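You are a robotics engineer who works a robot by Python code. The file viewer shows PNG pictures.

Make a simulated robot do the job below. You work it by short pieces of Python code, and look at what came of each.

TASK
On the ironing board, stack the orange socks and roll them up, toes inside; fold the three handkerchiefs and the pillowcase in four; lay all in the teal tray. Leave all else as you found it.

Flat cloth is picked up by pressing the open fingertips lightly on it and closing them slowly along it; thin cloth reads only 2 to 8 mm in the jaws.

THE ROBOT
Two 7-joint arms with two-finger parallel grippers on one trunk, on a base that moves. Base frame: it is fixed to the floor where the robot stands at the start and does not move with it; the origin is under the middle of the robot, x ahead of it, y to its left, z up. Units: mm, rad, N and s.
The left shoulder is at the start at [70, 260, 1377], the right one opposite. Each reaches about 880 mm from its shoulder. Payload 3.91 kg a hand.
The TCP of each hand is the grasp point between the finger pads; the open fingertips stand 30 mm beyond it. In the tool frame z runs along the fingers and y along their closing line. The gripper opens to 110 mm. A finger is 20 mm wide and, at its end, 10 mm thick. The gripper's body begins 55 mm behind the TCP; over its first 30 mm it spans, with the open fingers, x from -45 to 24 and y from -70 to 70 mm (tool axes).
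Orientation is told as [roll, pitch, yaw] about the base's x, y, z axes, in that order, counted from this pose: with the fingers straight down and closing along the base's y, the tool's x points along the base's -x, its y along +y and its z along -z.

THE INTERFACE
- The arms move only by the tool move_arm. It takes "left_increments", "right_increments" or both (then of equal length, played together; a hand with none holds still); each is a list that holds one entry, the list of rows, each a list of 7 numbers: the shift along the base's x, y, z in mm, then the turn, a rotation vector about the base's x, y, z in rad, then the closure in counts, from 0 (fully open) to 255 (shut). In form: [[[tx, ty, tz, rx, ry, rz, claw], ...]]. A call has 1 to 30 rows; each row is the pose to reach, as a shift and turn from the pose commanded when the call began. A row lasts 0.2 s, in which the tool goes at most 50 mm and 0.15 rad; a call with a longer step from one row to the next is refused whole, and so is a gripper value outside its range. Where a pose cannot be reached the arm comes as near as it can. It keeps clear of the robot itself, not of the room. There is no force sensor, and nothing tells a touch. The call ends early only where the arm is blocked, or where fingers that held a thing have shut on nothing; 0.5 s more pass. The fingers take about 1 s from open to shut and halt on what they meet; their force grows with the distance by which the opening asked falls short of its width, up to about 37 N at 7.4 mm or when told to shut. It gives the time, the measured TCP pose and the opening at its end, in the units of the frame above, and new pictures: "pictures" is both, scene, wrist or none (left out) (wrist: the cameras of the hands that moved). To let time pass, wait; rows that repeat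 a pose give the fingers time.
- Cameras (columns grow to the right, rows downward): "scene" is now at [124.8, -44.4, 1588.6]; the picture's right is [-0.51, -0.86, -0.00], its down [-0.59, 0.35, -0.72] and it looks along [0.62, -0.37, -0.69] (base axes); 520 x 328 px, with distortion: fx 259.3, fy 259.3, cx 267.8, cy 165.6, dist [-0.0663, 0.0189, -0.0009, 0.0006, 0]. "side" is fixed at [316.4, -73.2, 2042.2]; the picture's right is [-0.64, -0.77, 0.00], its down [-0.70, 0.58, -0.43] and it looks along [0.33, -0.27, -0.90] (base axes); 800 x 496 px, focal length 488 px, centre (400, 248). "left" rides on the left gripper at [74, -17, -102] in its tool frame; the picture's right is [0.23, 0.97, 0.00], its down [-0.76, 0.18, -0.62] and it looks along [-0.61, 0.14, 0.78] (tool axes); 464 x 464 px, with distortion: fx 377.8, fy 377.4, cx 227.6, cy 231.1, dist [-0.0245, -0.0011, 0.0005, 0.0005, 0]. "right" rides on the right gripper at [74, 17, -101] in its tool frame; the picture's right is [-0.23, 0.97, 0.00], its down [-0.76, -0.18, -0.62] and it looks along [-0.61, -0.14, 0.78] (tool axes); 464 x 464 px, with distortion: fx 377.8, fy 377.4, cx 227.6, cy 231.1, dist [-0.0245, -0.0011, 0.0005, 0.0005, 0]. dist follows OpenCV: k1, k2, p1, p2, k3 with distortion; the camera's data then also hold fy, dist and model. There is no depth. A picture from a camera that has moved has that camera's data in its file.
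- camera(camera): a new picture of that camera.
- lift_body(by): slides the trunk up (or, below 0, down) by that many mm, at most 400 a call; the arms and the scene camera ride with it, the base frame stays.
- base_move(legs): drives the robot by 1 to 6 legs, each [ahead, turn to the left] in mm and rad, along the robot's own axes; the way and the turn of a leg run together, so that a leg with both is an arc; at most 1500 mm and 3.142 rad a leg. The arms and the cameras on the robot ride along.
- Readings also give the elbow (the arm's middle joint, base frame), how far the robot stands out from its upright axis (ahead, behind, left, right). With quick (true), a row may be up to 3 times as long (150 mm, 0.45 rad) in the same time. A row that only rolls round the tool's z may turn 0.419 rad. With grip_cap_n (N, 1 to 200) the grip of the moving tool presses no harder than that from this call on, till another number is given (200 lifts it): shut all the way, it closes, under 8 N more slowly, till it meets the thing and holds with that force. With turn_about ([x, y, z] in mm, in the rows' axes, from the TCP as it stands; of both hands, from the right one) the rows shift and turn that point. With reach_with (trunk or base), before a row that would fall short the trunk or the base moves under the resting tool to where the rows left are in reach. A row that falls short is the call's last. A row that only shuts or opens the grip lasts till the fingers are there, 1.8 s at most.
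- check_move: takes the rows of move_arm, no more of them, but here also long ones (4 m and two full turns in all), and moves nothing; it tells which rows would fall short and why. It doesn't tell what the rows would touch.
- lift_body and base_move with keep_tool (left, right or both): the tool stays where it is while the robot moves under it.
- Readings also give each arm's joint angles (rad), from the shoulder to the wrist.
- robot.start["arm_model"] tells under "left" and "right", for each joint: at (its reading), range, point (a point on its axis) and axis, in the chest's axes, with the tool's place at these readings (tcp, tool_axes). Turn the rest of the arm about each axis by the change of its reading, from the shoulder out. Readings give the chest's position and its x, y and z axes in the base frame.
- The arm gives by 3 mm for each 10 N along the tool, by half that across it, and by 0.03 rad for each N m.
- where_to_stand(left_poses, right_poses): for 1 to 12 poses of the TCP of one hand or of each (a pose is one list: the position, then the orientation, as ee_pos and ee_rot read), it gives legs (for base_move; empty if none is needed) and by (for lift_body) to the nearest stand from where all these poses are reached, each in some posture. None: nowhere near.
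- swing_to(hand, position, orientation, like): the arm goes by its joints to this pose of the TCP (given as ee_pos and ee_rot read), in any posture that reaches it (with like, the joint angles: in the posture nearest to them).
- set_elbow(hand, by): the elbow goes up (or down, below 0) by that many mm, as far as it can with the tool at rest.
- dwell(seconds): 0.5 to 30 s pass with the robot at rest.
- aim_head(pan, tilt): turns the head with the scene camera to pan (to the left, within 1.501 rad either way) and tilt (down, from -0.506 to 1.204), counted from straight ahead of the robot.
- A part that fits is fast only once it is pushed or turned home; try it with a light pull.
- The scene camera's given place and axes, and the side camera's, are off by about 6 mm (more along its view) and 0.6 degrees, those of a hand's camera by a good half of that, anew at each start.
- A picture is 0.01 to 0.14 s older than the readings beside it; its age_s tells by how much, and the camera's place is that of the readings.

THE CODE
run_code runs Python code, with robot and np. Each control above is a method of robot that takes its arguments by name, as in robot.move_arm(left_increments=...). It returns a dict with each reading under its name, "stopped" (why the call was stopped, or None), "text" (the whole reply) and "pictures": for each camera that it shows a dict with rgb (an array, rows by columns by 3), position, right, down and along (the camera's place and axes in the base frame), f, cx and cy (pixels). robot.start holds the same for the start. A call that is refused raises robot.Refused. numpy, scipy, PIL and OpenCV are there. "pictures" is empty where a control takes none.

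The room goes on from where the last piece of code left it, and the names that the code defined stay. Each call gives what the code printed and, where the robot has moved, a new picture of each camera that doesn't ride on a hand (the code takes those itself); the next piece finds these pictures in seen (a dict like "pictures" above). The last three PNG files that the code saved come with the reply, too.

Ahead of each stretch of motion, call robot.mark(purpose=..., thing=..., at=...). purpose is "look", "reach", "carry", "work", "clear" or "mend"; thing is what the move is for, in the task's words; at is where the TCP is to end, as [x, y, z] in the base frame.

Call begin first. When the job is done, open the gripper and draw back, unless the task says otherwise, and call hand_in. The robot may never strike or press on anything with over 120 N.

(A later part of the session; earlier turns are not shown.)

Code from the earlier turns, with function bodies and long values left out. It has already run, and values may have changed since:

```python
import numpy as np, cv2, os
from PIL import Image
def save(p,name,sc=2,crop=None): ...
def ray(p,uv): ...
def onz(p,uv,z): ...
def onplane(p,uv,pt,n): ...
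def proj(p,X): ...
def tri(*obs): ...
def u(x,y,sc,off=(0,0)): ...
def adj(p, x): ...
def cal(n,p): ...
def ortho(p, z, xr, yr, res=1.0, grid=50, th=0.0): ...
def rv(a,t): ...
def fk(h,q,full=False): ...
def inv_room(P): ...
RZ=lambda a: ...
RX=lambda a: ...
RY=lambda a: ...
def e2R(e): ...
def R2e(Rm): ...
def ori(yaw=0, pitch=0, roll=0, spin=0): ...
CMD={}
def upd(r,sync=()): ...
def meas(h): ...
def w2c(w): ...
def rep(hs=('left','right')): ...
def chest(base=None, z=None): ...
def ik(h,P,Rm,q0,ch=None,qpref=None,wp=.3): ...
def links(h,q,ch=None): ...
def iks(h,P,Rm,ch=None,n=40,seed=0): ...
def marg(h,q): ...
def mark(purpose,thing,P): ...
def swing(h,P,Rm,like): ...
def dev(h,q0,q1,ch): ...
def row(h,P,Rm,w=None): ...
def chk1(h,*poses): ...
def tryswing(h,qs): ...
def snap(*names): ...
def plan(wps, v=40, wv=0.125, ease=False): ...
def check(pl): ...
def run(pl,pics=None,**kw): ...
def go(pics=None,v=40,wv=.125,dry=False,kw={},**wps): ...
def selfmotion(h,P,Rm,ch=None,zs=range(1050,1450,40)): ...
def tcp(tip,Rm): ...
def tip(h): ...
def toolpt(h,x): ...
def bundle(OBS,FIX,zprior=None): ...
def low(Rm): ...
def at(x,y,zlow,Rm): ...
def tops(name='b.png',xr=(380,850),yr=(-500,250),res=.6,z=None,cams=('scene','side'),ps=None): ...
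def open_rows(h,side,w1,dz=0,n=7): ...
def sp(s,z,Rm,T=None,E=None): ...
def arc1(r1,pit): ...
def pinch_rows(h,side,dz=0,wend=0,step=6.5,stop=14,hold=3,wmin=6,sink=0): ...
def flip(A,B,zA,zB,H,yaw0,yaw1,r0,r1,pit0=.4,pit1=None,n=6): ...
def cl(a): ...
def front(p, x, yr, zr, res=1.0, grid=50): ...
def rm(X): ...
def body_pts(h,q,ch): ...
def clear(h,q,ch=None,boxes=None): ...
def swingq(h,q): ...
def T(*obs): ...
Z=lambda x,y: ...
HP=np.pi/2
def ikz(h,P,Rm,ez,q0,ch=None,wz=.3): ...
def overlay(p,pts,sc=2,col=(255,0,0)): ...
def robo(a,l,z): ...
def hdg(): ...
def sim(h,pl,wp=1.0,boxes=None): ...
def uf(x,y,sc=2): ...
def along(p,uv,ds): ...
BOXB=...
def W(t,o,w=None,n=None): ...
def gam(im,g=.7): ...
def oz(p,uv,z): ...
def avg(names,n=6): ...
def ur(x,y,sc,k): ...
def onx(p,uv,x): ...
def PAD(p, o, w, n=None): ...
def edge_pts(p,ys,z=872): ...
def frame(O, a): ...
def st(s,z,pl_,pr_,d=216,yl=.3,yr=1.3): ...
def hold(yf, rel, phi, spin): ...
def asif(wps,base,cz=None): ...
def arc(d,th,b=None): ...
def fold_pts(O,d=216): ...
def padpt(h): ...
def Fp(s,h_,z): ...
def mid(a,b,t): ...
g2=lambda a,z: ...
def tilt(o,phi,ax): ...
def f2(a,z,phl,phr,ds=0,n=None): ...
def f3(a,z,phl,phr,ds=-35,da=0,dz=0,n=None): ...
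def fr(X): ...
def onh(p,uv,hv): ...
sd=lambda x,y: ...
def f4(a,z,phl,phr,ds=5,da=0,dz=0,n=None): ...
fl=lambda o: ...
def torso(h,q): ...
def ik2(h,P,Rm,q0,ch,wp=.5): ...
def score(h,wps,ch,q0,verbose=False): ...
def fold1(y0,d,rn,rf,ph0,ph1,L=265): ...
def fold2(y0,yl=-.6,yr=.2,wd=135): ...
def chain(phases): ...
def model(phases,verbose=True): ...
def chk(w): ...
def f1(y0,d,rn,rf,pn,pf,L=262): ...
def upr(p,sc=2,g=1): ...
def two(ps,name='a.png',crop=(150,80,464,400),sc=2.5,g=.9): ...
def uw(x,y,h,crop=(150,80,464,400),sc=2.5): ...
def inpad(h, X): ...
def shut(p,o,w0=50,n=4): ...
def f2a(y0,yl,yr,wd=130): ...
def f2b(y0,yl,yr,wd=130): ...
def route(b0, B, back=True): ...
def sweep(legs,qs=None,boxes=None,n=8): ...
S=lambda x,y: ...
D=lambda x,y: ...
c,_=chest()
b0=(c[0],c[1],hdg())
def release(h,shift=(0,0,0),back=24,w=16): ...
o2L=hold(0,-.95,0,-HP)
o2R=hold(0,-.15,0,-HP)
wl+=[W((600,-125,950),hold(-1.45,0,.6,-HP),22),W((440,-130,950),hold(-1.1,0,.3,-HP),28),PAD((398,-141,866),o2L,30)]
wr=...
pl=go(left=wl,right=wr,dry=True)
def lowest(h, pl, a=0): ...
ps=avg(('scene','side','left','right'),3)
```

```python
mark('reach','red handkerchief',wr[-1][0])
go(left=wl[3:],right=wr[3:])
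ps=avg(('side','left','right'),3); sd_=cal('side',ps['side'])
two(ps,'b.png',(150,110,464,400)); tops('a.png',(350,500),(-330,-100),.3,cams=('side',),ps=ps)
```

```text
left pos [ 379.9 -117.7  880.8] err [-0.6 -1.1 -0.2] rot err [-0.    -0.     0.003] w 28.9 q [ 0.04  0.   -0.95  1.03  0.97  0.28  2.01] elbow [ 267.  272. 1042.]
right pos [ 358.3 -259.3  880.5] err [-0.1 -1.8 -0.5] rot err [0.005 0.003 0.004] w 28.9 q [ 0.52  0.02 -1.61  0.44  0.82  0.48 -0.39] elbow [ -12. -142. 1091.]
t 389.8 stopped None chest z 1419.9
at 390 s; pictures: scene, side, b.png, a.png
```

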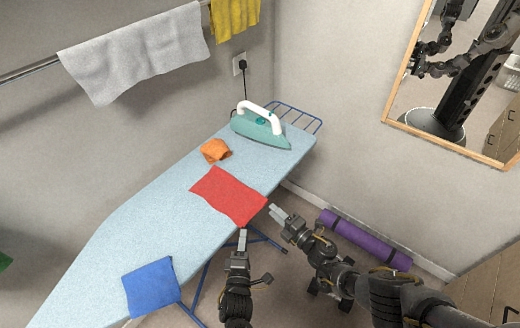

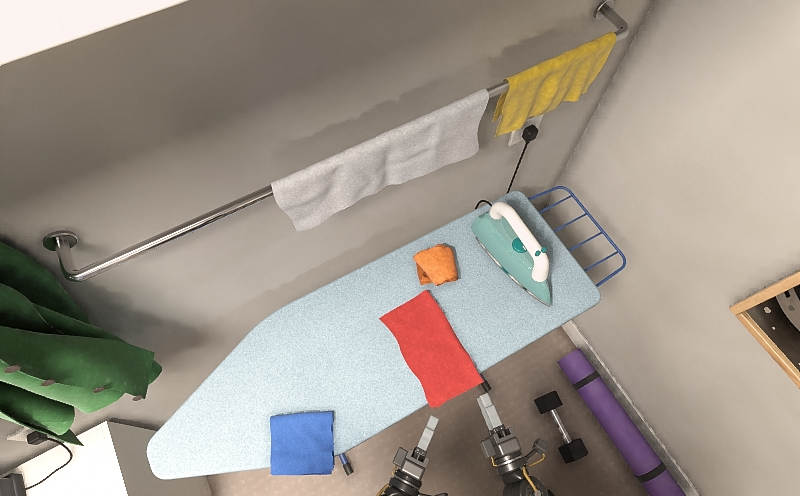

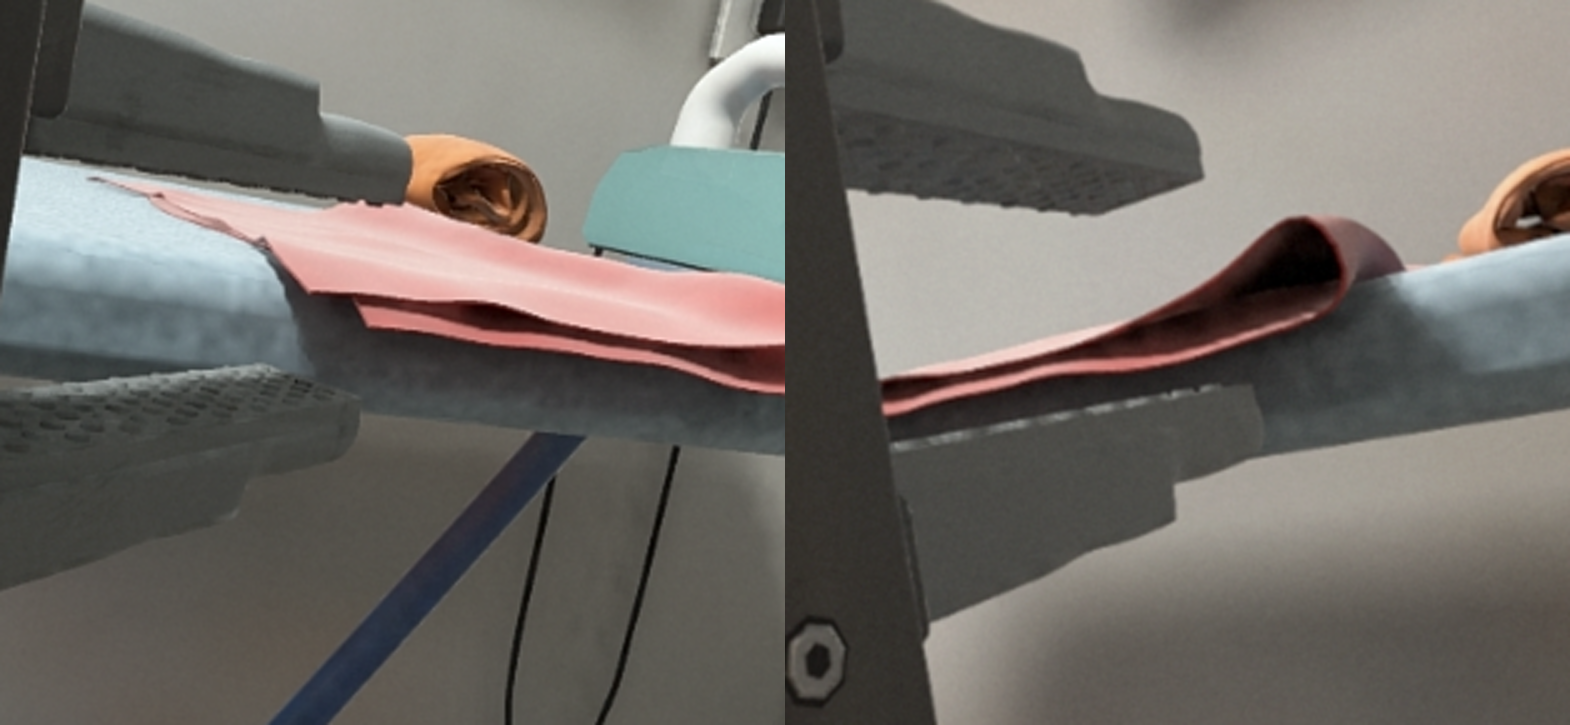

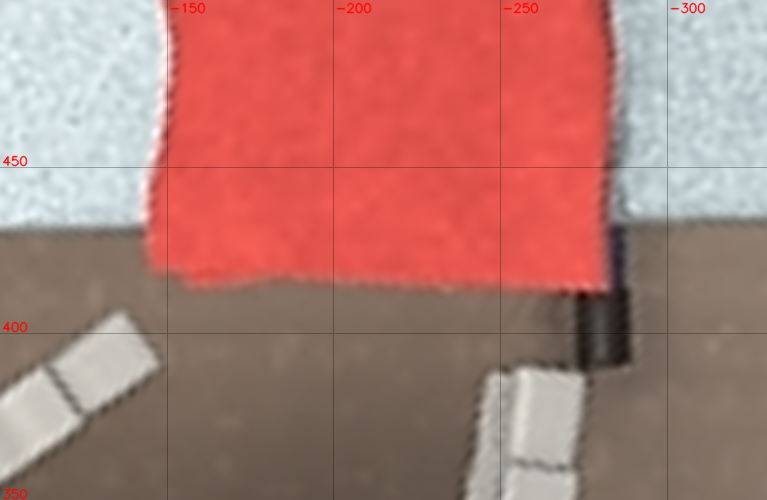

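```python
o2R=hold(0,-.2,.1,-HP)
pL=np.array([424,-175,866.]); pR=np.array([431,-270,866.])
wl=[PAD(pL,o2L,34,3),PAD(pL+[0,0,13],o2L,16,3),PAD(pL+[0,0,15],o2L,0,2),PAD(pL+[0,0,15],o2L,0,1)]
wr=[PAD(pR,o2R,38,3),PAD(pR+[0,0,13],o2R,18,3),PAD(pR+[0,0,15],o2R,0,2),PAD(pR+[0,0,15],o2R,0,1)]
pl=go(left=wl,right=wr,dry=True); sim('right',pl,boxes=BOXB)
mark('reach','red handkerchief',wr[-1][0])
go(left=wl,right=wr)
ps=avg(('side','left','right'),3); sd_=cal('side',ps['side'])
two(ps,'b.png',(150,110,464,400)); tops('a.png',(350,500),(-330,-100),.3,cams=('side',),ps=ps)
```

```text
9 rows: every row is in reach
right model end q [ 0.54  0.01 -1.35  0.6   0.49  0.39 -0.74] err 0.0 clear {'board': -5, 'iron': 193, 'rail': 553, 'wall': 424, 'coat': 622} elbow [  -4. -150. 1098.]
left pos [ 406.6 -151.2  881.9] err [ 0.  -0.6 -0.1] rot err [-0.    -0.     0.001] w 2.2 q [ 0.12 -0.04 -0.89  0.93  0.91  0.3   2.03] elbow [ 276.  238. 1048.]
right pos [ 401.5 -265.8  884.3] err [-0.3 -1.8 -0.6] rot err [ 0.001 -0.     0.003] w 2.2 q [ 0.6  -0.03 -1.71  0.42  0.74  0.29 -0.36] elbow [  18. -145. 1106.]
t 392.4 stopped None chest z 1420.0
at 392 s; pictures: scene, side, b.png, a.png
```

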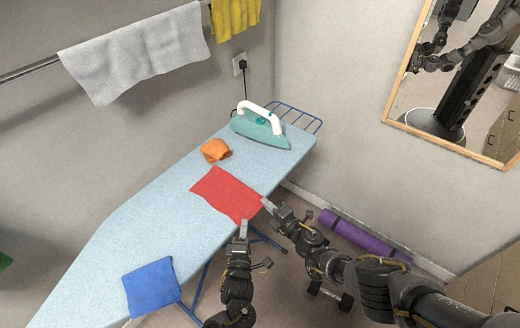

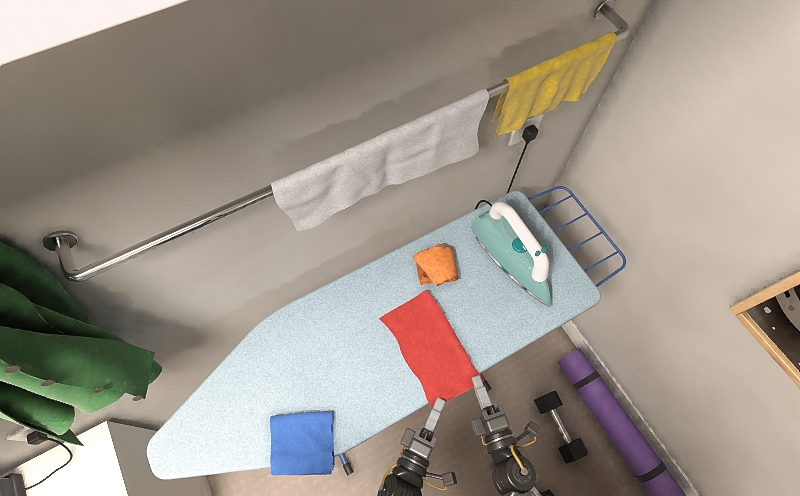

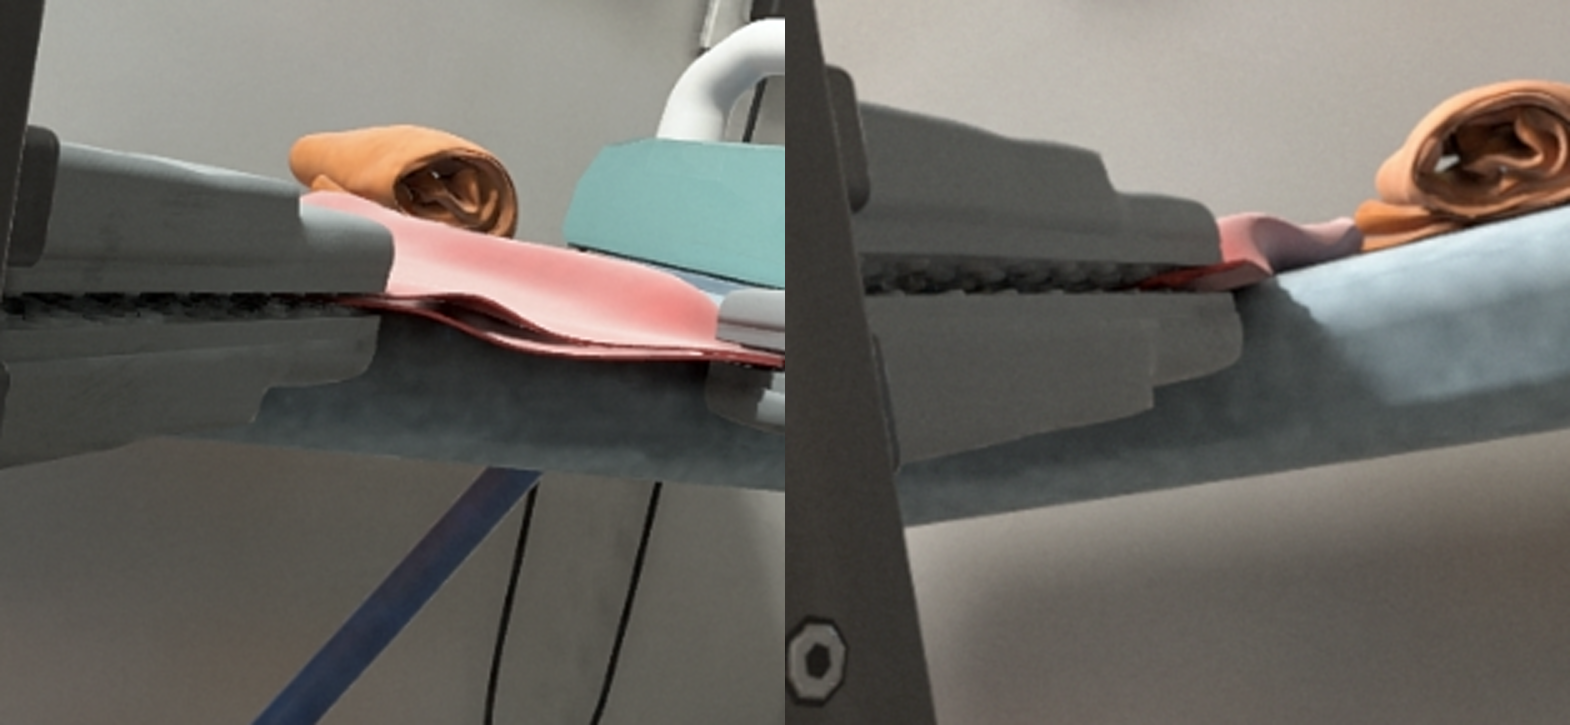

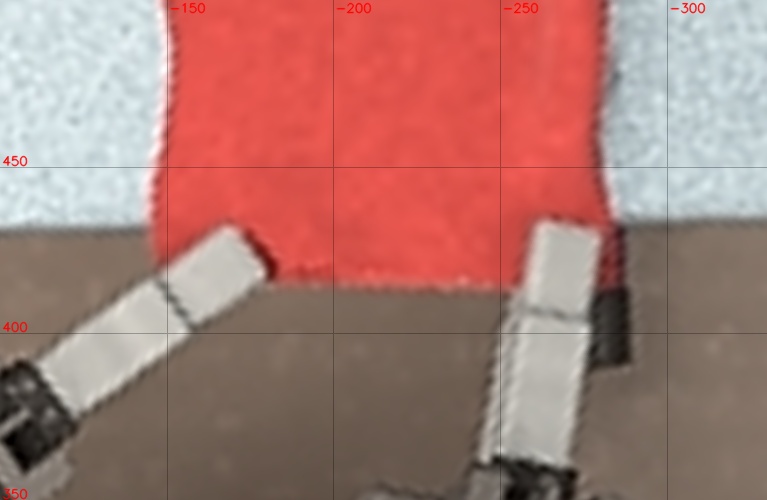

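```python
tL=CMD['left'][0]+30*CMD['left'][1][:,2]; tR=CMD['right'][0]+30*CMD['right'][1][:,2]; print(tL,tR)
YL,YR=-.95,-.2
def pair(x,y,z,ph,dz=0,dx=7,dy=-95,n=None):
    return W((x,y,z),hold(0,YL,ph,-HP),None,n),W((x+dx*np.cos(ph),y+dy,z-dx*np.sin(ph)*0+dz),hold(0,YR,max(ph,.1),-HP),None,n)
def ws(*a): return {'left':[p[0] for p in a],'right':[p[1] for p in a]}
c,_=chest(); b0=(c[0],c[1],hdg()); B3=arc(-115,0,b0); print(B3)
lift=ws(pair(432,-175,930,.1),pair(462,-175,1040,.25),pair(470,-160,1150,.3))
drape=ws(pair(400,-10,1135,.3),pair(460,-10,1095,.35),pair(550,-10,1000,.45),pair(495,-10,960,.3),pair(425,-10,892,.1))
ph=[(b0,1420,lift),(B3,1420,drape)]; model(ph); print(chk(chain(ph)))
```

```text
[ 424. -175.  882.] [ 431.0998 -270.      881.995 ]
(np.float64(-52.118358824311045), np.float64(297.84412891088124), np.float64(-0.919))
left
  base [ 17.64 206.42  -0.92]
     [ 432. -175.  930.] [ 0.06  0.08 -0.88  1.32  0.83  0.05  1.92] m 0.42 elb [ 298.  278. 1043.] board 9 iron 288
     [ 462. -175. 1040.] [ 0.08  0.19 -0.82  1.81  0.79 -0.39  1.8 ] m 0.59 elb [ 337.  297. 1047.] board 97 coat 249
     [ 470. -160. 1150.] [ 0.13  0.14 -0.74  2.16  0.88 -0.72  1.5 ] m 0.35 elb [ 334.  272. 1048.] board 134 coat 255
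  base [-52.12 297.84  -0.92]
     [ 400.  -10. 1135.] [-0.03  0.24 -0.71  2.28  0.84 -0.67  1.54] m 0.23 elb [ 261.  431. 1047.] board 179 coat 323
     [ 460.  -10. 1095.] [ 0.02  0.42 -0.64  2.13  0.63 -0.65  1.97] m 0.39 elb [ 326.  460. 1068.] board 155 coat 256
     [ 550.  -10. 1000.] [ 0.05  0.49 -0.48  1.74  0.28 -0.39  2.41] m 0.59 elb [ 356.  467. 1082.] board 67 coat 200
     [495. -10. 960.] [-0.05  0.33 -0.49  1.65  0.41 -0.17  2.11] m 0.73 elb [ 289.  458. 1056.] board 19 coat 270
     [425. -10. 892.] [-0.08  0.16 -0.59  1.33  0.57  0.23  1.94] m 0.56 elb [ 230.  429. 1043.] board 0 coat 352
right
  base [ 17.64 206.42  -0.92]
     [ 439. -270.  930.] [ 0.7   0.13 -1.76  0.87  0.69  0.03 -0.48] m 0.36 elb [ -16. -208. 1126.] board 9 iron 191
     [ 469. -270. 1040.] [ 0.89  0.27 -1.62  1.4   0.34 -0.39 -0.6 ] m 0.68 elb [ -29. -280. 1184.] board 121 iron 187
     [ 477. -255. 1150.] [ 1.02  0.31 -1.46  1.68  0.05 -0.68 -0.51] m 0.62 elb [ -24. -311. 1230.] board 231 iron 221
  base [-52.12 297.84  -0.92]
     [ 407. -105. 1135.] [ 0.93  0.24 -1.48  1.74  0.19 -0.79 -0.66] m 0.55 elb [ -81. -191. 1197.] board 219 iron 370
     [ 467. -105. 1095.] [ 0.92  0.08 -1.45  1.43  0.11 -0.67 -0.64] m 0.48 elb [ -31. -156. 1192.] board 177 iron 343
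     [ 556. -105. 1000.] [ 0.93 -0.34 -1.49  0.54  0.05 -0.25 -0.58] m 0.06 elb [  76.  -44. 1215.] board 84 wall 291
     [ 502. -105.  960.] [ 0.76 -0.18 -1.52  0.72  0.31 -0.16 -0.68] m 0.22 elb [  17.  -57. 1156.] board 41 iron 314
     [ 432. -105.  892.] [ 0.52 -0.25 -1.13  0.39  0.37  0.46 -0.99] m 0.02 elb [  -5.    5. 1115.] board -4 iron 348
right hand would fall short: row 8 (row 8: the arm would meet the robot's body; short by 28.0 mm and 0.052 rad; the last pose is in reach with the trunk moved by -100.0 mm; with reach_with the robot looks for a place from which the rows are in reach)
at 392 s; pictures: scene, side
```

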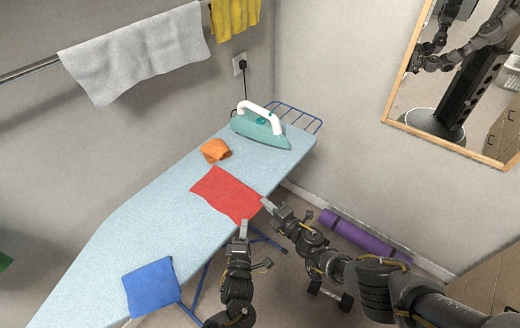

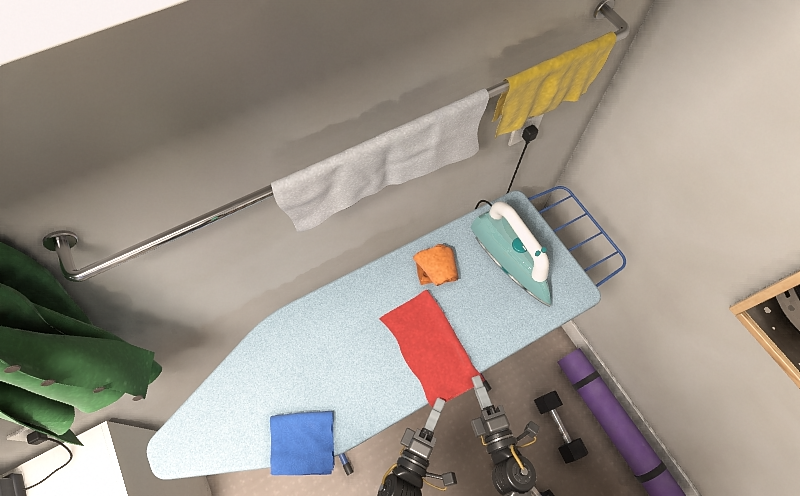

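```python
drape=ws(pair(400,-10,1135,.3),pair(460,-10,1095,.35),pair(550,-10,1000,.45),pair(495,-10,960,.3),pair(425,-10,893,.15))
for bk,dt in ((95,.1),(110,.15)):
    B3=arc(-bk,dt,b0); ph=[(b0,1420,lift),(B3,1420,drape)]; model(ph); print(chk(chain(ph)))
```

```text
left
  base [ 17.64 206.42  -0.92]
     [ 432. -175.  930.] [ 0.06  0.08 -0.88  1.32  0.83  0.05  1.92] m 0.42 elb [ 298.  278. 1043.] board 9 iron 288
     [ 462. -175. 1040.] [ 0.08  0.19 -0.82  1.81  0.79 -0.39  1.8 ] m 0.59 elb [ 337.  297. 1047.] board 97 coat 249
     [ 470. -160. 1150.] [ 0.13  0.14 -0.74  2.16  0.88 -0.72  1.5 ] m 0.35 elb [ 334.  272. 1048.] board 134 coat 255
  base [-43.66 278.94  -0.82]
     [ 400.  -10. 1135.] [ 0.    0.23 -0.8   2.27  0.82 -0.68  1.55] m 0.25 elb [ 256.  432. 1046.] board 181 coat 327
     [ 460.  -10. 1095.] [ 0.06  0.4  -0.73  2.11  0.6  -0.65  1.97] m 0.4 elb [ 320.  460. 1066.] board 157 coat 262
     [ 550.  -10. 1000.] [ 0.09  0.45 -0.53  1.73  0.23 -0.39  2.38] m 0.62 elb [ 344.  464. 1076.] board 67 coat 200
     [495. -10. 960.] [-0.01  0.3  -0.55  1.64  0.37 -0.17  2.09] m 0.7 elb [ 279.  456. 1053.] board 19 coat 270
     [425. -10. 893.] [-0.07  0.15 -0.64  1.36  0.51  0.18  1.94] m 0.56 elb [ 223.  433. 1042.] board 2 coat 350
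right
  base [ 17.64 206.42  -0.92]
     [ 439. -270.  930.] [ 0.7   0.13 -1.76  0.87  0.69  0.03 -0.48] m 0.36 elb [ -16. -208. 1126.] board 9 iron 191
     [ 469. -270. 1040.] [ 0.89  0.27 -1.62  1.4   0.34 -0.39 -0.6 ] m 0.68 elb [ -29. -280. 1184.] board 121 iron 187
     [ 477. -255. 1150.] [ 1.02  0.31 -1.46  1.68  0.05 -0.68 -0.51] m 0.62 elb [ -24. -311. 1230.] board 231 iron 221
  base [-43.66 278.94  -0.82]
     [ 407. -105. 1135.] [ 0.87  0.33 -1.49  1.87  0.36 -0.89 -0.79] m 0.48 elb [ -62. -220. 1184.] board 219 iron 370
     [ 467. -105. 1095.] [ 0.86  0.19 -1.43  1.59  0.22 -0.78 -0.73] m 0.55 elb [ -19. -188. 1176.] board 177 iron 343
     [ 556. -105. 1000.] [ 0.88 -0.13 -1.44  0.9   0.11 -0.47 -0.63] m 0.27 elb [  69. -106. 1186.] board 84 wall 291
     [ 502. -105.  960.] [ 0.72 -0.02 -1.5   0.97  0.39 -0.31 -0.74] m 0.38 elb [  14. -105. 1137.] board 41 iron 314
     [ 432. -105.  893.] [ 0.51 -0.01 -1.46  0.79  0.6   0.07 -0.78] m 0.31 elb [ -32.  -64. 1092.] board -2 iron 348
every row is in reach
left
  base [ 17.64 206.42  -0.92]
     [ 432. -175.  930.] [ 0.06  0.08 -0.88  1.32  0.83  0.05  1.92] m 0.42 elb [ 298.  278. 1043.] board 9 iron 288
     [ 462. -175. 1040.] [ 0.08  0.19 -0.82  1.81  0.79 -0.39  1.8 ] m 0.59 elb [ 337.  297. 1047.] board 97 coat 249
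     [ 470. -160. 1150.] [ 0.13  0.14 -0.74  2.16  0.88 -0.72  1.5 ] m 0.35 elb [ 334.  272. 1048.] board 134 coat 255
  base [-55.38 288.55  -0.77]
     [ 400.  -10. 1135.] [ 0.09  0.23 -0.83  2.2   0.77 -0.7   1.64] m 0.32 elb [ 259.  436. 1050.] board 182 coat 325
     [ 460.  -10. 1095.] [ 0.14  0.38 -0.75  2.04  0.53 -0.65  2.03] m 0.47 elb [ 312.  462. 1067.] board 158 coat 270
     [ 550.  -10. 1000.] [ 0.17  0.38 -0.53  1.64  0.15 -0.37  2.36] m 0.64 elb [ 325.  459. 1072.] board 67 coat 201
     [495. -10. 960.] [ 0.05  0.26 -0.55  1.56  0.3  -0.16  2.08] m 0.66 elb [ 264.  453. 1052.] board 19 coat 270
     [425. -10. 893.] [-0.    0.12 -0.65  1.29  0.46  0.19  1.93] m 0.52 elb [ 212.  431. 1042.] board 2 coat 350
right
  base [ 17.64 206.42  -0.92]
     [ 439. -270.  930.] [ 0.7   0.13 -1.76  0.87  0.69  0.03 -0.48] m 0.36 elb [ -16. -208. 1126.] board 9 iron 191
     [ 469. -270. 1040.] [ 0.89  0.27 -1.62  1.4   0.34 -0.39 -0.6 ] m 0.68 elb [ -29. -280. 1184.] board 121 iron 187
     [ 477. -255. 1150.] [ 1.02  0.31 -1.46  1.68  0.05 -0.68 -0.51] m 0.62 elb [ -24. -311. 1230.] board 231 iron 221
  base [-55.38 288.55  -0.77]
     [ 407. -105. 1135.] [ 0.87  0.38 -1.47  1.87  0.36 -0.88 -0.77] m 0.48 elb [ -62. -221. 1189.] board 219 iron 370
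     [ 467. -105. 1095.] [ 0.86  0.23 -1.41  1.59  0.22 -0.78 -0.7 ] m 0.55 elb [ -18. -189. 1180.] board 177 iron 343
     [ 556. -105. 1000.] [ 0.89 -0.09 -1.42  0.89  0.11 -0.46 -0.62] m 0.31 elb [  69. -105. 1187.] board 84 wall 291
     [ 502. -105.  960.] [ 0.73  0.01 -1.47  0.97  0.39 -0.31 -0.72] m 0.41 elb [  15. -105. 1139.] board 41 iron 314
     [ 432. -105.  893.] [ 0.52  0.02 -1.44  0.78  0.61  0.07 -0.76] m 0.3 elb [ -30.  -63. 1094.] board -2 iron 348
every row is in reach
at 392 s; pictures: scene, side
```

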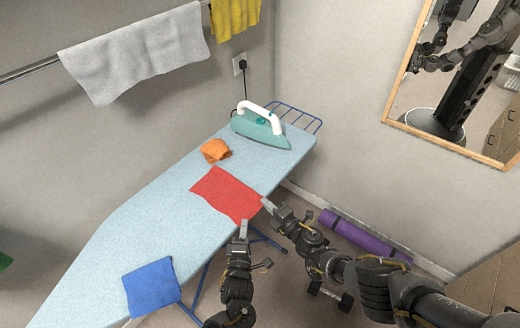

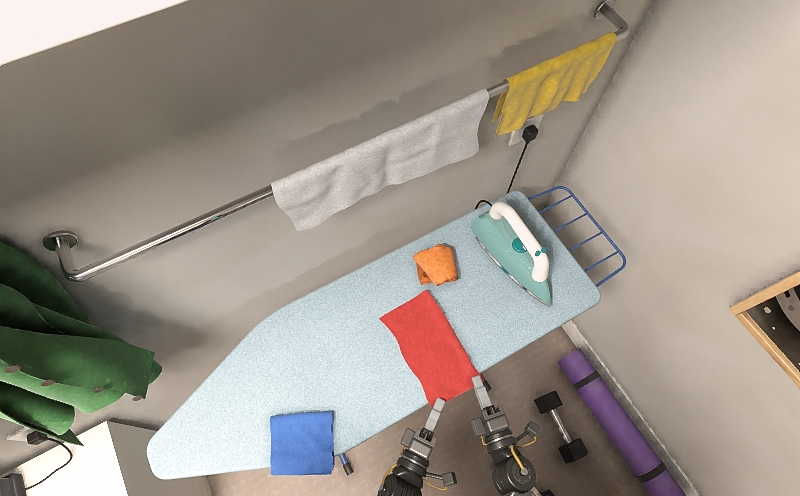

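```python
B3=arc(-95,.1,b0)
lift=ws(pair(432,-175,930,.1,n=3),pair(458,-175,1040,.25,n=4),pair(452,-168,1120,.3,n=3))
e=ws(pair(400,-10,1148,.3,n=3))
for h in lift: lift[h]+=asif(e[h],B3)
mark('work','red handkerchief',e['right'][0][0])
go(**lift)
upd(robot.base_move(legs=[[-95,.1]]),('left','right')); print(chest()[0],hdg(),tip('left'),tip('right'))
ps=avg(('scene','side','left','right'),2); sc_,sd_=cal('scene',ps['scene']),cal('side',ps['side'])
save(sc_,'a.png',5,(140,120,340,300)); save(sd_,'b.png',5,(280,340,480,496))
Image.fromarray(np.hstack([upr(ps['left'],1.6),upr(ps['right'],1.6)])).save('c.png')
```

```text
left pos [ 416.  -100.9 1152.8] err [-0.1 -1.4 -0.4] rot err [ 0.001  0.002 -0.001] w 2.2 q [ 0.07  0.23 -0.87  2.29  0.92 -0.72  1.5 ] elbow [ 346.  315. 1048.]
right pos [ 400.1 -212.4 1156.4] err [ 0.  -0.5 -0.3] rot err [ 0.003 -0.     0.002] w 2.2 q [ 1.12  0.35 -1.78  1.9   0.44 -0.95 -0.55] elbow [ -25. -326. 1254.]
t 396.1 stopped None chest z 1419.9
[ -41.7383  280.3972 1419.9   ] -0.8140000000000001 [ 400.4507  -12.1031 1146.6368] [ 407.4262 -106.2822 1146.7973]
at 400 s; pictures: scene, side, a.png, b.png, c.png
```

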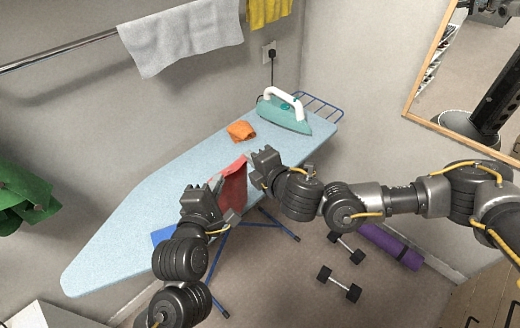

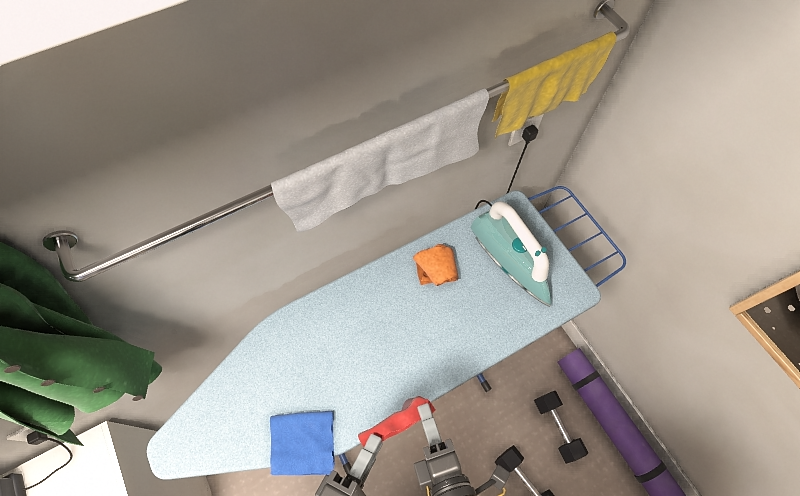

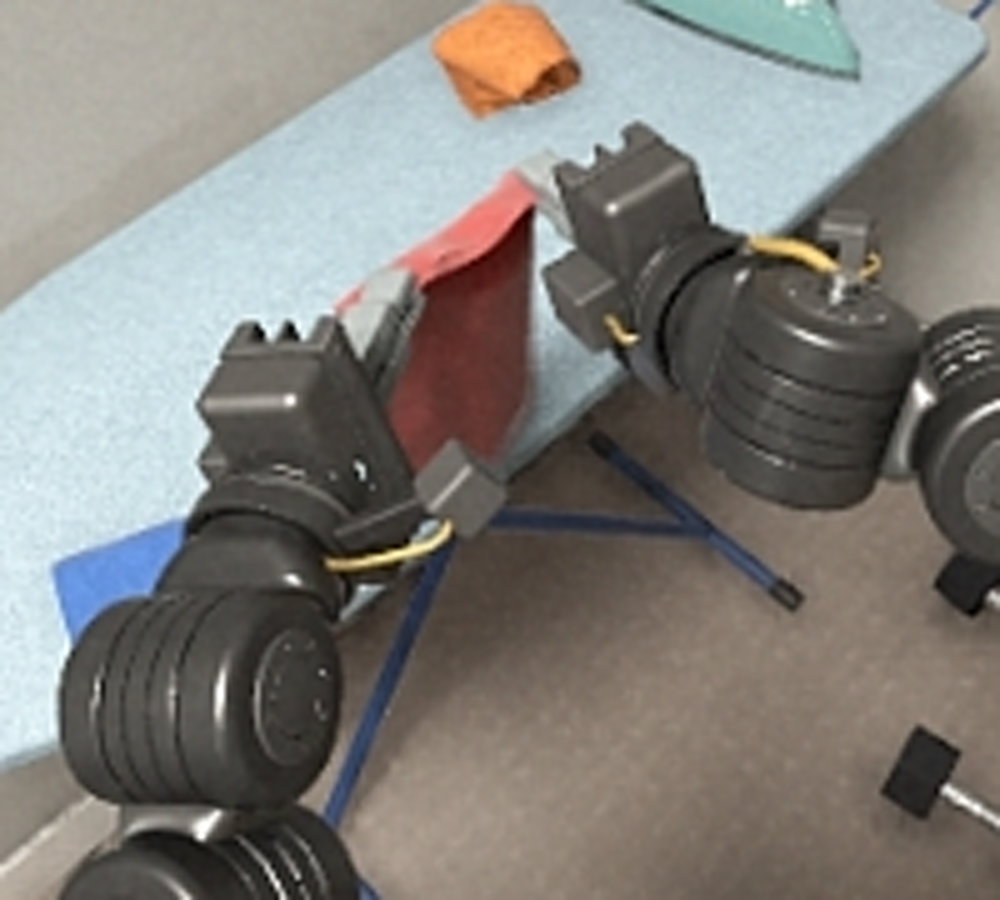

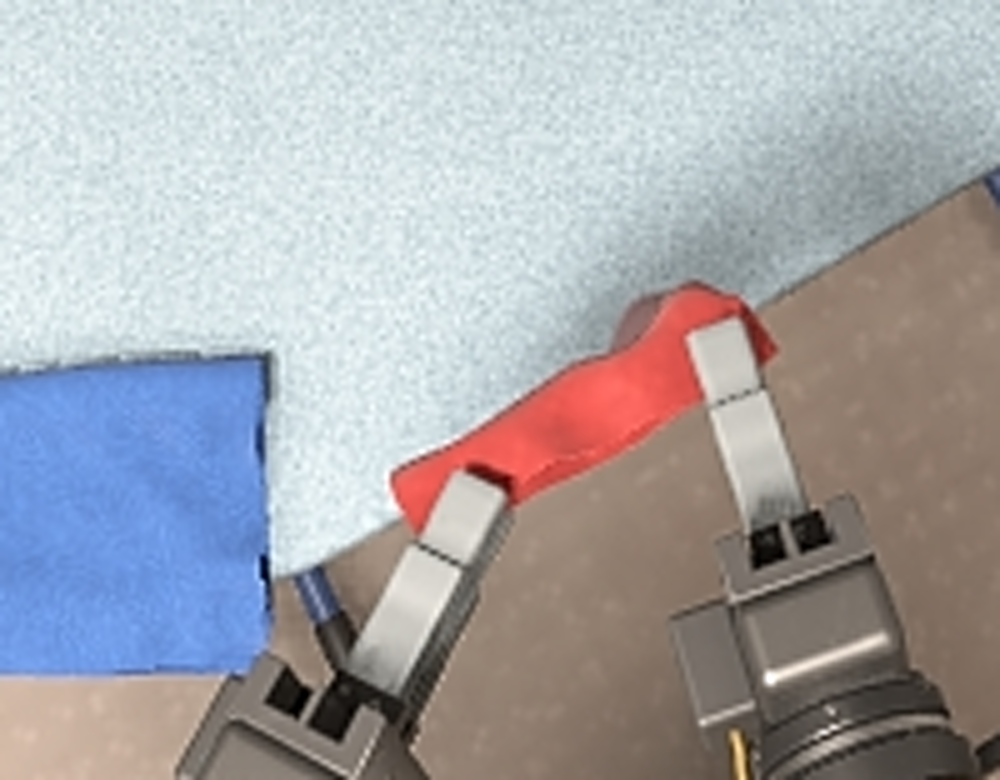

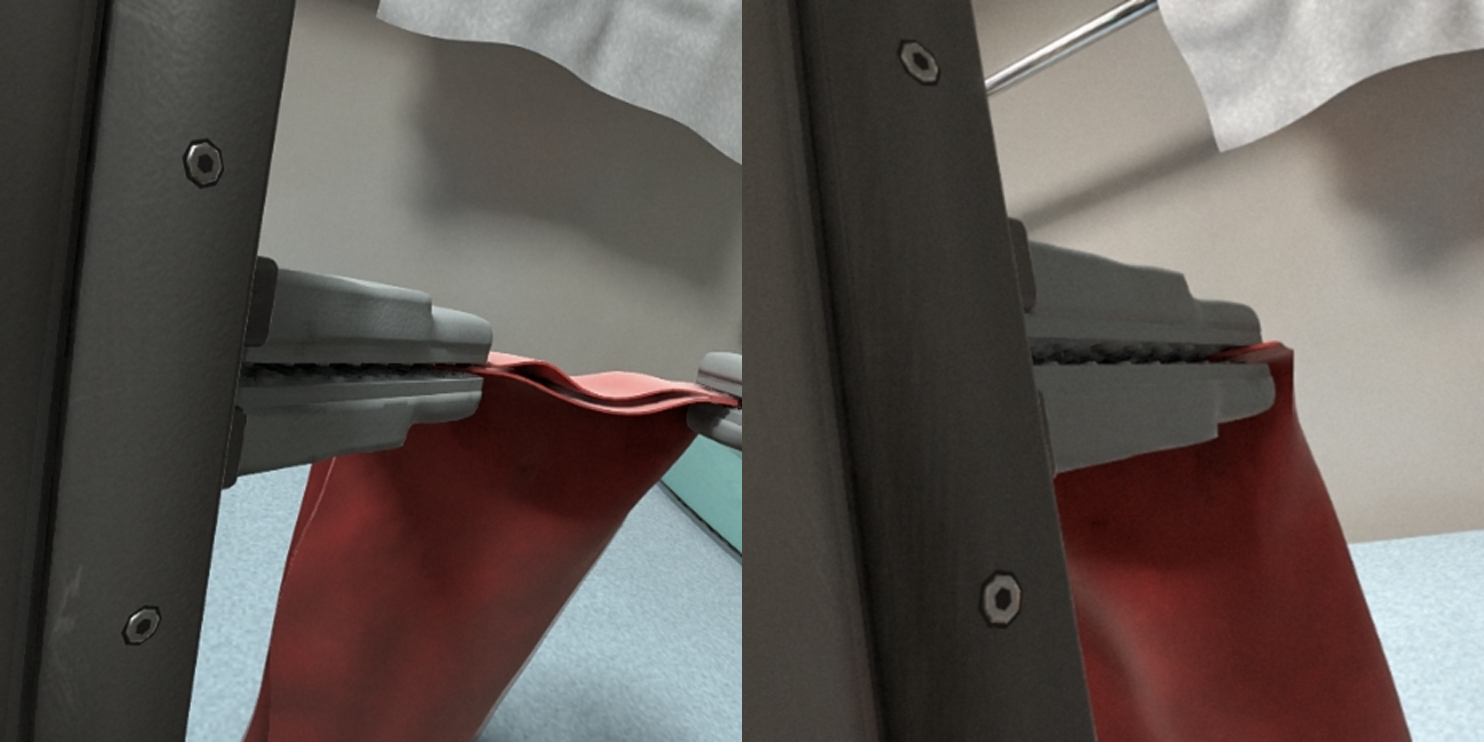

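```python
S=lambda x,y:(sc_,u(x,y,5,(140,120))); D=lambda x,y:(sd_,u(x,y,5,(280,340)))
for xy in ((527,405),(497,465),(533,300)):
    print(xy,[onx(*S(*xy),x).round() for x in (405,420,435)])
for xy in ((615,342),(640,300),(670,292)):
    print(xy,[oz(*D(*xy),z).round() for z in (905,1000,1140)])
print(edge_pts(sd_,[-150,-120,40]))
save(sc_,'a.png',10,(205,145,275,235))
```

```text
(527, 405) [array([405., -75., 970.]), array([420., -86., 942.]), array([435., -96., 914.])]
(497, 465) [array([405., -46., 935.]), array([420., -56., 906.]), array([435., -65., 877.])]
(533, 300) [array([ 405.,  -89., 1059.]), array([ 420., -100., 1035.]), array([ 435., -112., 1011.])]
(615, 342) [array([447., -86., 905.]), array([ 437.,  -80., 1000.]), array([ 422.,  -70., 1140.])]
(640, 300) [array([ 458., -105.,  905.]), array([ 447.,  -97., 1000.]), array([ 430.,  -85., 1140.])]
(670, 292) [array([ 454., -118.,  905.]), array([ 444., -109., 1000.]), array([ 428.,  -96., 1140.])]
[np.float64(444.0), np.float64(461.5), np.float64(430.5)]
at 400 s; pictures: a.png
```

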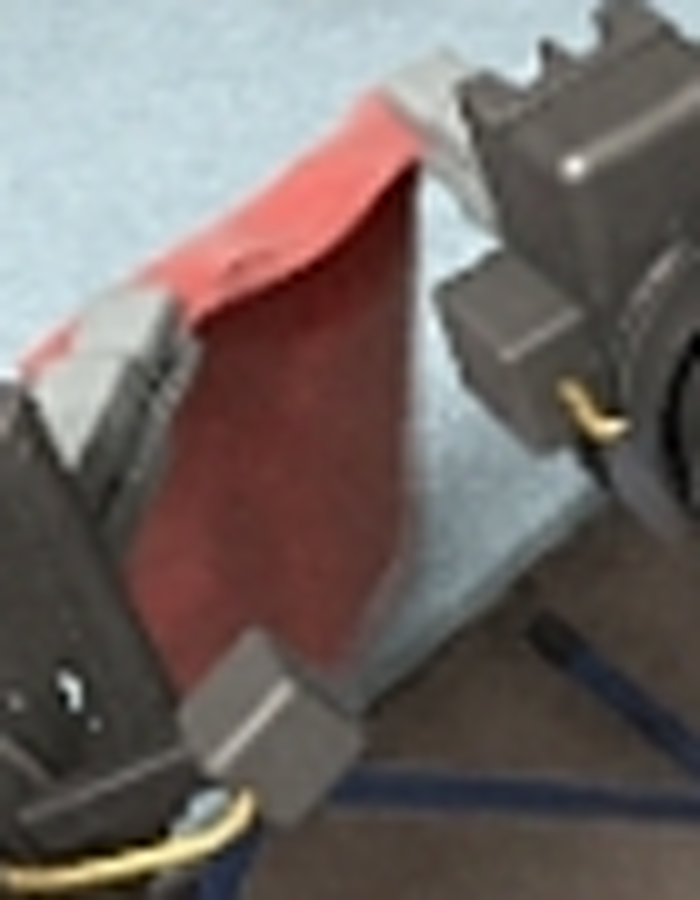

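```python
ps=avg(('scene','side'),3); sc_,sd_=cal('scene',ps['scene']),cal('side',ps['side'])
a=cv2.resize(sc_['rgb'][145:235,205:275],None,fx=9,fy=9,interpolation=cv2.INTER_CUBIC); b=cv2.resize(sd_['rgb'][380:470,345:450],None,fx=9,fy=9,interpolation=cv2.INTER_CUBIC)
Image.fromarray(np.hstack([a,b])).save('a.png')
```

```text
at 400 s; pictures: a.png
```

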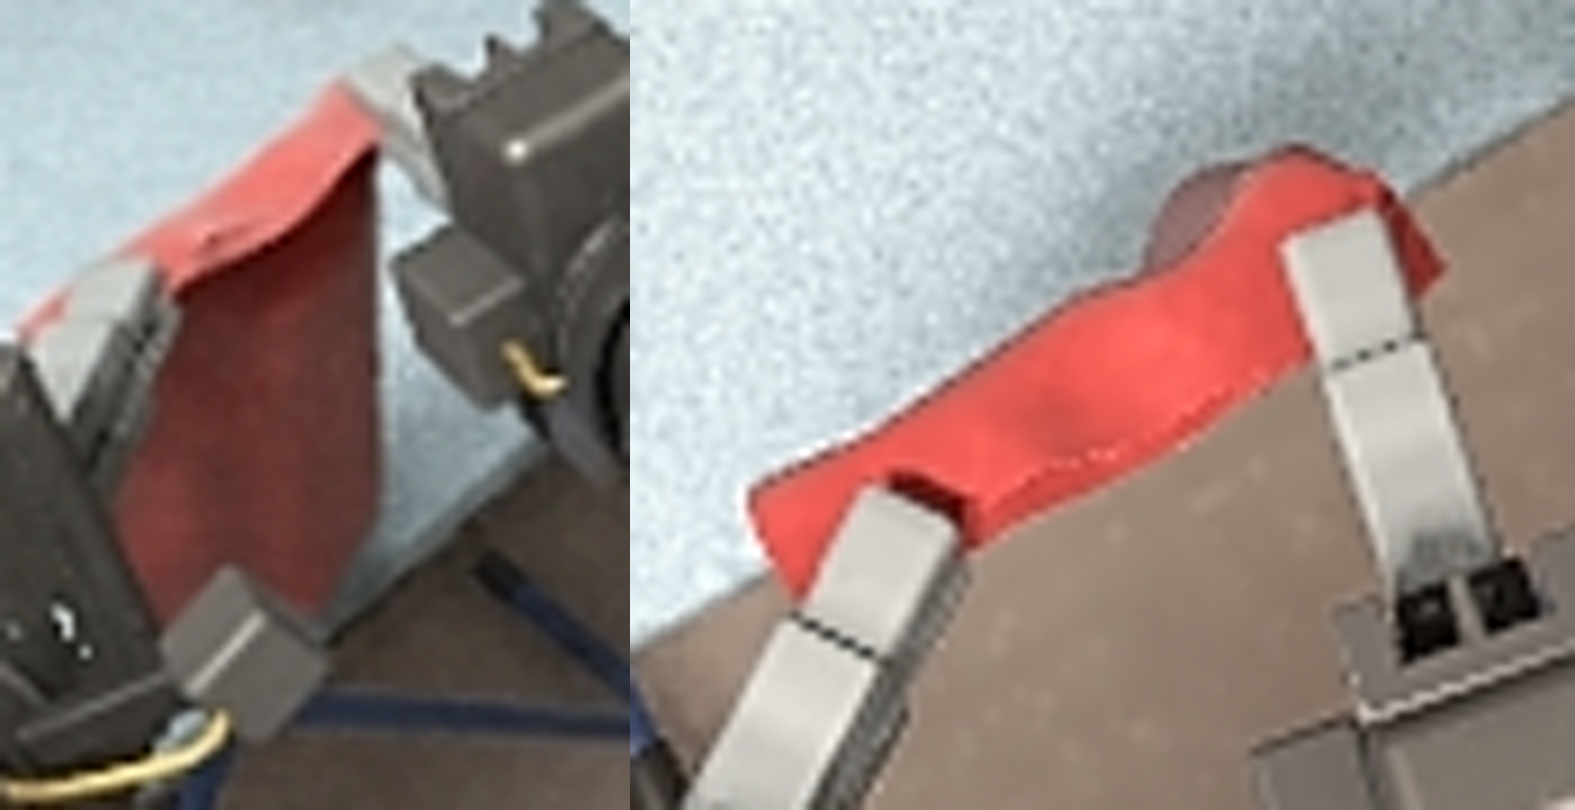

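```python
p2=snap('left','right'); L2,R2=cal('left',p2['left']),cal('right',p2['right'])
for xy in ((312,465),(285,570),(262,700),(246,738),(697,432),(625,520),(540,640),(480,738)):
    print('L',xy,[onx(L2,ur(*xy,1.6,-1),x).round() for x in (410,420,430)])
for xy in ((1294,355),(1300,430),(1350,545),(1408,738)):
    print('R',xy,[onx(R2,ur(xy[0]-742,xy[1],1.6,-1),x).round() for x in (410,420,430)])
```

```text
L (312, 465) [array([ 410.,   15., 1106.]), array([ 420.,   12., 1098.]), array([ 430.,    9., 1091.])]
L (285, 570) [array([ 410.,   15., 1065.]), array([ 420.,   12., 1055.]), array([ 430.,   10., 1045.])]
L (262, 700) [array([ 410.,   11., 1001.]), array([420.,   8., 986.]), array([430.,   6., 971.])]
L (246, 738) [array([410.,  13., 979.]), array([420.,  11., 962.]), array([430.,   8., 946.])]
L (697, 432) [array([ 410., -106., 1131.]), array([ 420., -118., 1126.]), array([ 430., -129., 1121.])]
L (625, 520) [array([ 410.,  -97., 1094.]), array([ 420., -108., 1086.]), array([ 430., -119., 1078.])]
L (540, 640) [array([ 410.,  -89., 1034.]), array([ 420.,  -99., 1021.]), array([ 430., -110., 1008.])]
L (480, 738) [array([410., -86., 972.]), array([420., -96., 955.]), array([ 430., -106.,  938.])]
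R (1294, 355) [array([ 410., -118., 1145.]), array([ 420., -116., 1143.]), array([ 430., -114., 1141.])]
R (1300, 430) [array([ 410., -114., 1127.]), array([ 420., -112., 1124.]), array([ 430., -110., 1121.])]
R (1350, 545) [array([ 410., -118., 1097.]), array([ 420., -116., 1091.]), array([ 430., -115., 1086.])]
R (1408, 738) [array([ 410., -119., 1043.]), array([ 420., -117., 1033.]), array([ 430., -116., 1024.])]
at 400 s; pictures: none, as the robot has not moved
```

```python
w=ws(pair(372,-11,1135,.3,n=2),pair(370,-11,1096,.3,n=3),pair(457,-11,1089,.33,n=5),pair(510,-11,1044,.4,n=3),pair(549,-11,995,.45,n=3))
pl=go(**w,dry=True); sim('left',pl,boxes=BOXB); sim('right',pl,boxes=BOXB)
mark('work','red handkerchief',w['right'][-1][0])
go(**w)
ps=avg(('scene','side'),3); sc_,sd_=cal('scene',ps['scene']),cal('side',ps['side'])
tops('a.png',(370,620),(-180,90),.36,ps=ps)
```

```text
16 rows: every row is in reach
left model end q [ 0.08  0.41 -0.5   1.71  0.2  -0.37  2.35] err 0.0 clear {'board': 62, 'iron': 448, 'rail': 357, 'wall': 296, 'coat': 203} elbow [ 334.  461. 1070.]
right model end q [ 0.87 -0.12 -1.44  0.9   0.12 -0.46 -0.64] err 0.0 clear {'board': 79, 'iron': 294, 'rail': 371, 'wall': 292, 'coat': 395} elbow [  68. -107. 1183.]
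left pos [ 532.6   15.6 1003.8] err [-0.7  2.2  1.2] rot err [-0.001 -0.002  0.003] w 2.2 q [ 0.21  0.56 -0.82  1.7   0.42 -0.41  2.51] elbow [ 390.  469. 1100.]
right pos [ 528.8  -98.7 1007.9] err [-0.1  1.3  0.1] rot err [-0.     0.002 -0.   ] w 2.2 q [ 0.99 -0.12 -1.7   0.9   0.13 -0.49 -0.35] elbow [  82. -121. 1211.]
t 404.5 stopped None chest z 1420.0
at 405 s; pictures: scene, side, a.png
```

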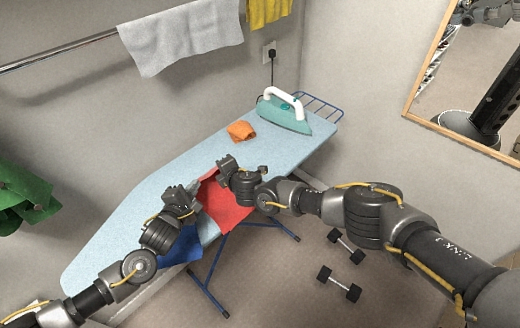

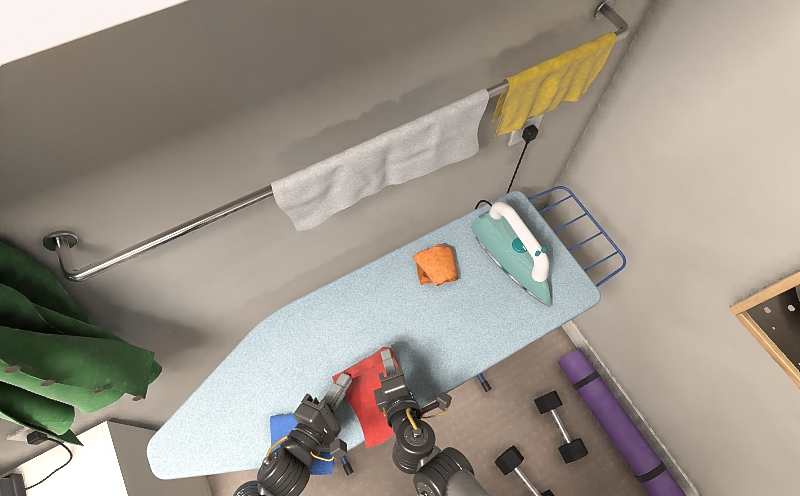

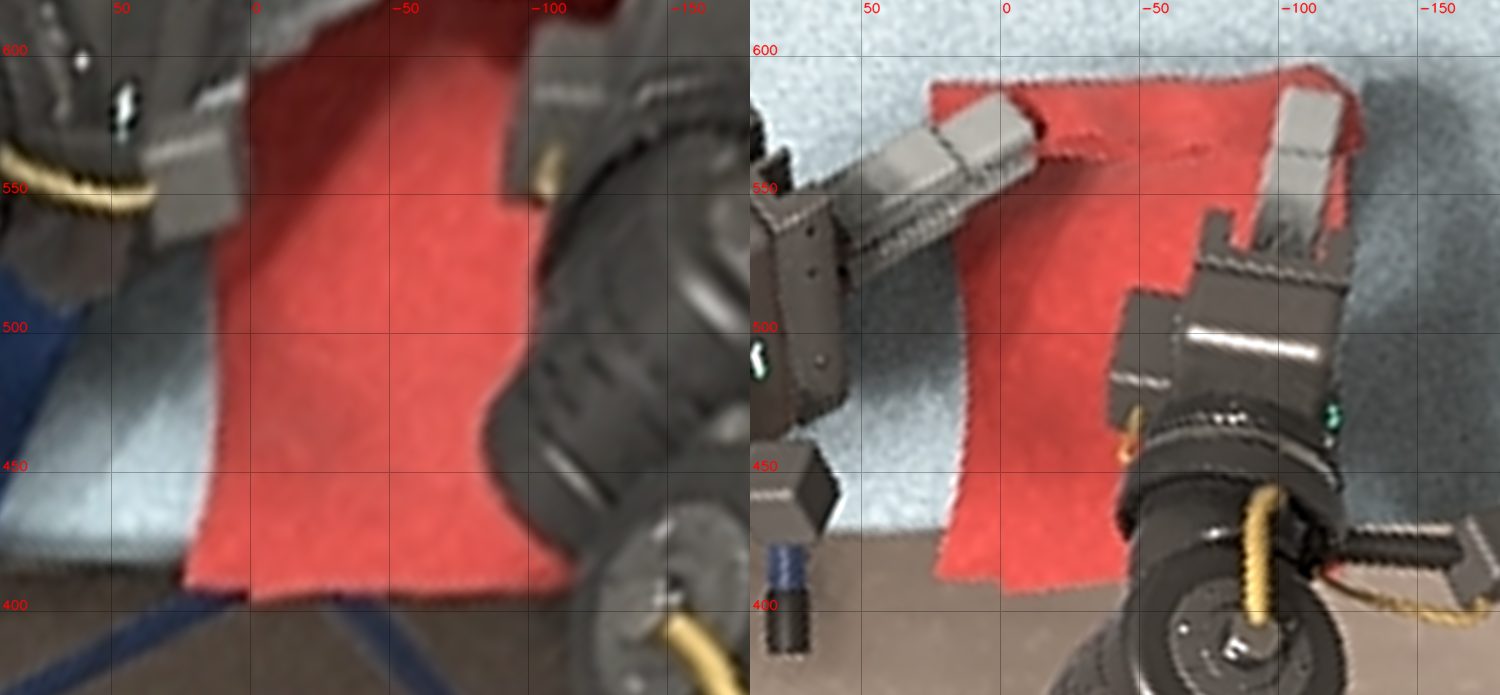

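```python
w=ws(pair(535,-11,988,.42,n=1),pair(492,-11,957,.33,n=2),pair(446,-11,914,.22,n=3),pair(424,-11,893,.15,n=3))
pl=go(**w,dry=True); sim('left',pl,boxes=BOXB); sim('right',pl,boxes=BOXB); print(lowest('left',pl),lowest('right',pl))
mark('work','red handkerchief',w['right'][-1][0])
go(**w)
ps=avg(('scene','side','left','right'),3); sc_,sd_=cal('scene',ps['scene']),cal('side',ps['side'])
tops('a.png',(370,620),(-180,90),.36,ps=ps); two(ps,'b.png',(150,110,464,400))
```

```text
9 rows: every row is in reach
left model end q [-0.03  0.18 -0.75  1.34  0.61  0.16  2.  ] err 0.0 clear {'board': -7, 'iron': 448, 'rail': 381, 'wall': 311, 'coat': 212} elbow [ 239.  432. 1044.]
right model end q [ 0.54  0.01 -1.55  0.79  0.65  0.03 -0.71] err 0.0 clear {'board': -10, 'iron': 298, 'rail': 394, 'wall': 306, 'coat': 401} elbow [ -28.  -71. 1096.]
[929, 913, 894, 877, 861, 985, 976, 968, None] [954, 936, 1047, 1029, None, None, None, None, None]
left pos [405.   15.5 896.6] err [-1.7  2.1  1. ] rot err [-0.     0.002  0.003] w 2.2 q [ 0.06  0.25 -0.98  1.32  0.8   0.07  2.14] elbow [ 271.  428. 1049.]
right pos [401.7 -99.3 897.7] err [-0.1  0.8  0.3] rot err [-0.001  0.003  0.003] w 2.2 q [ 0.64 -0.01 -1.89  0.73  0.79 -0.14 -0.43] elbow [  -8.  -84. 1112.]
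t 406.9 stopped None chest z 1419.8
at 407 s; pictures: scene, side, a.png, b.png
```

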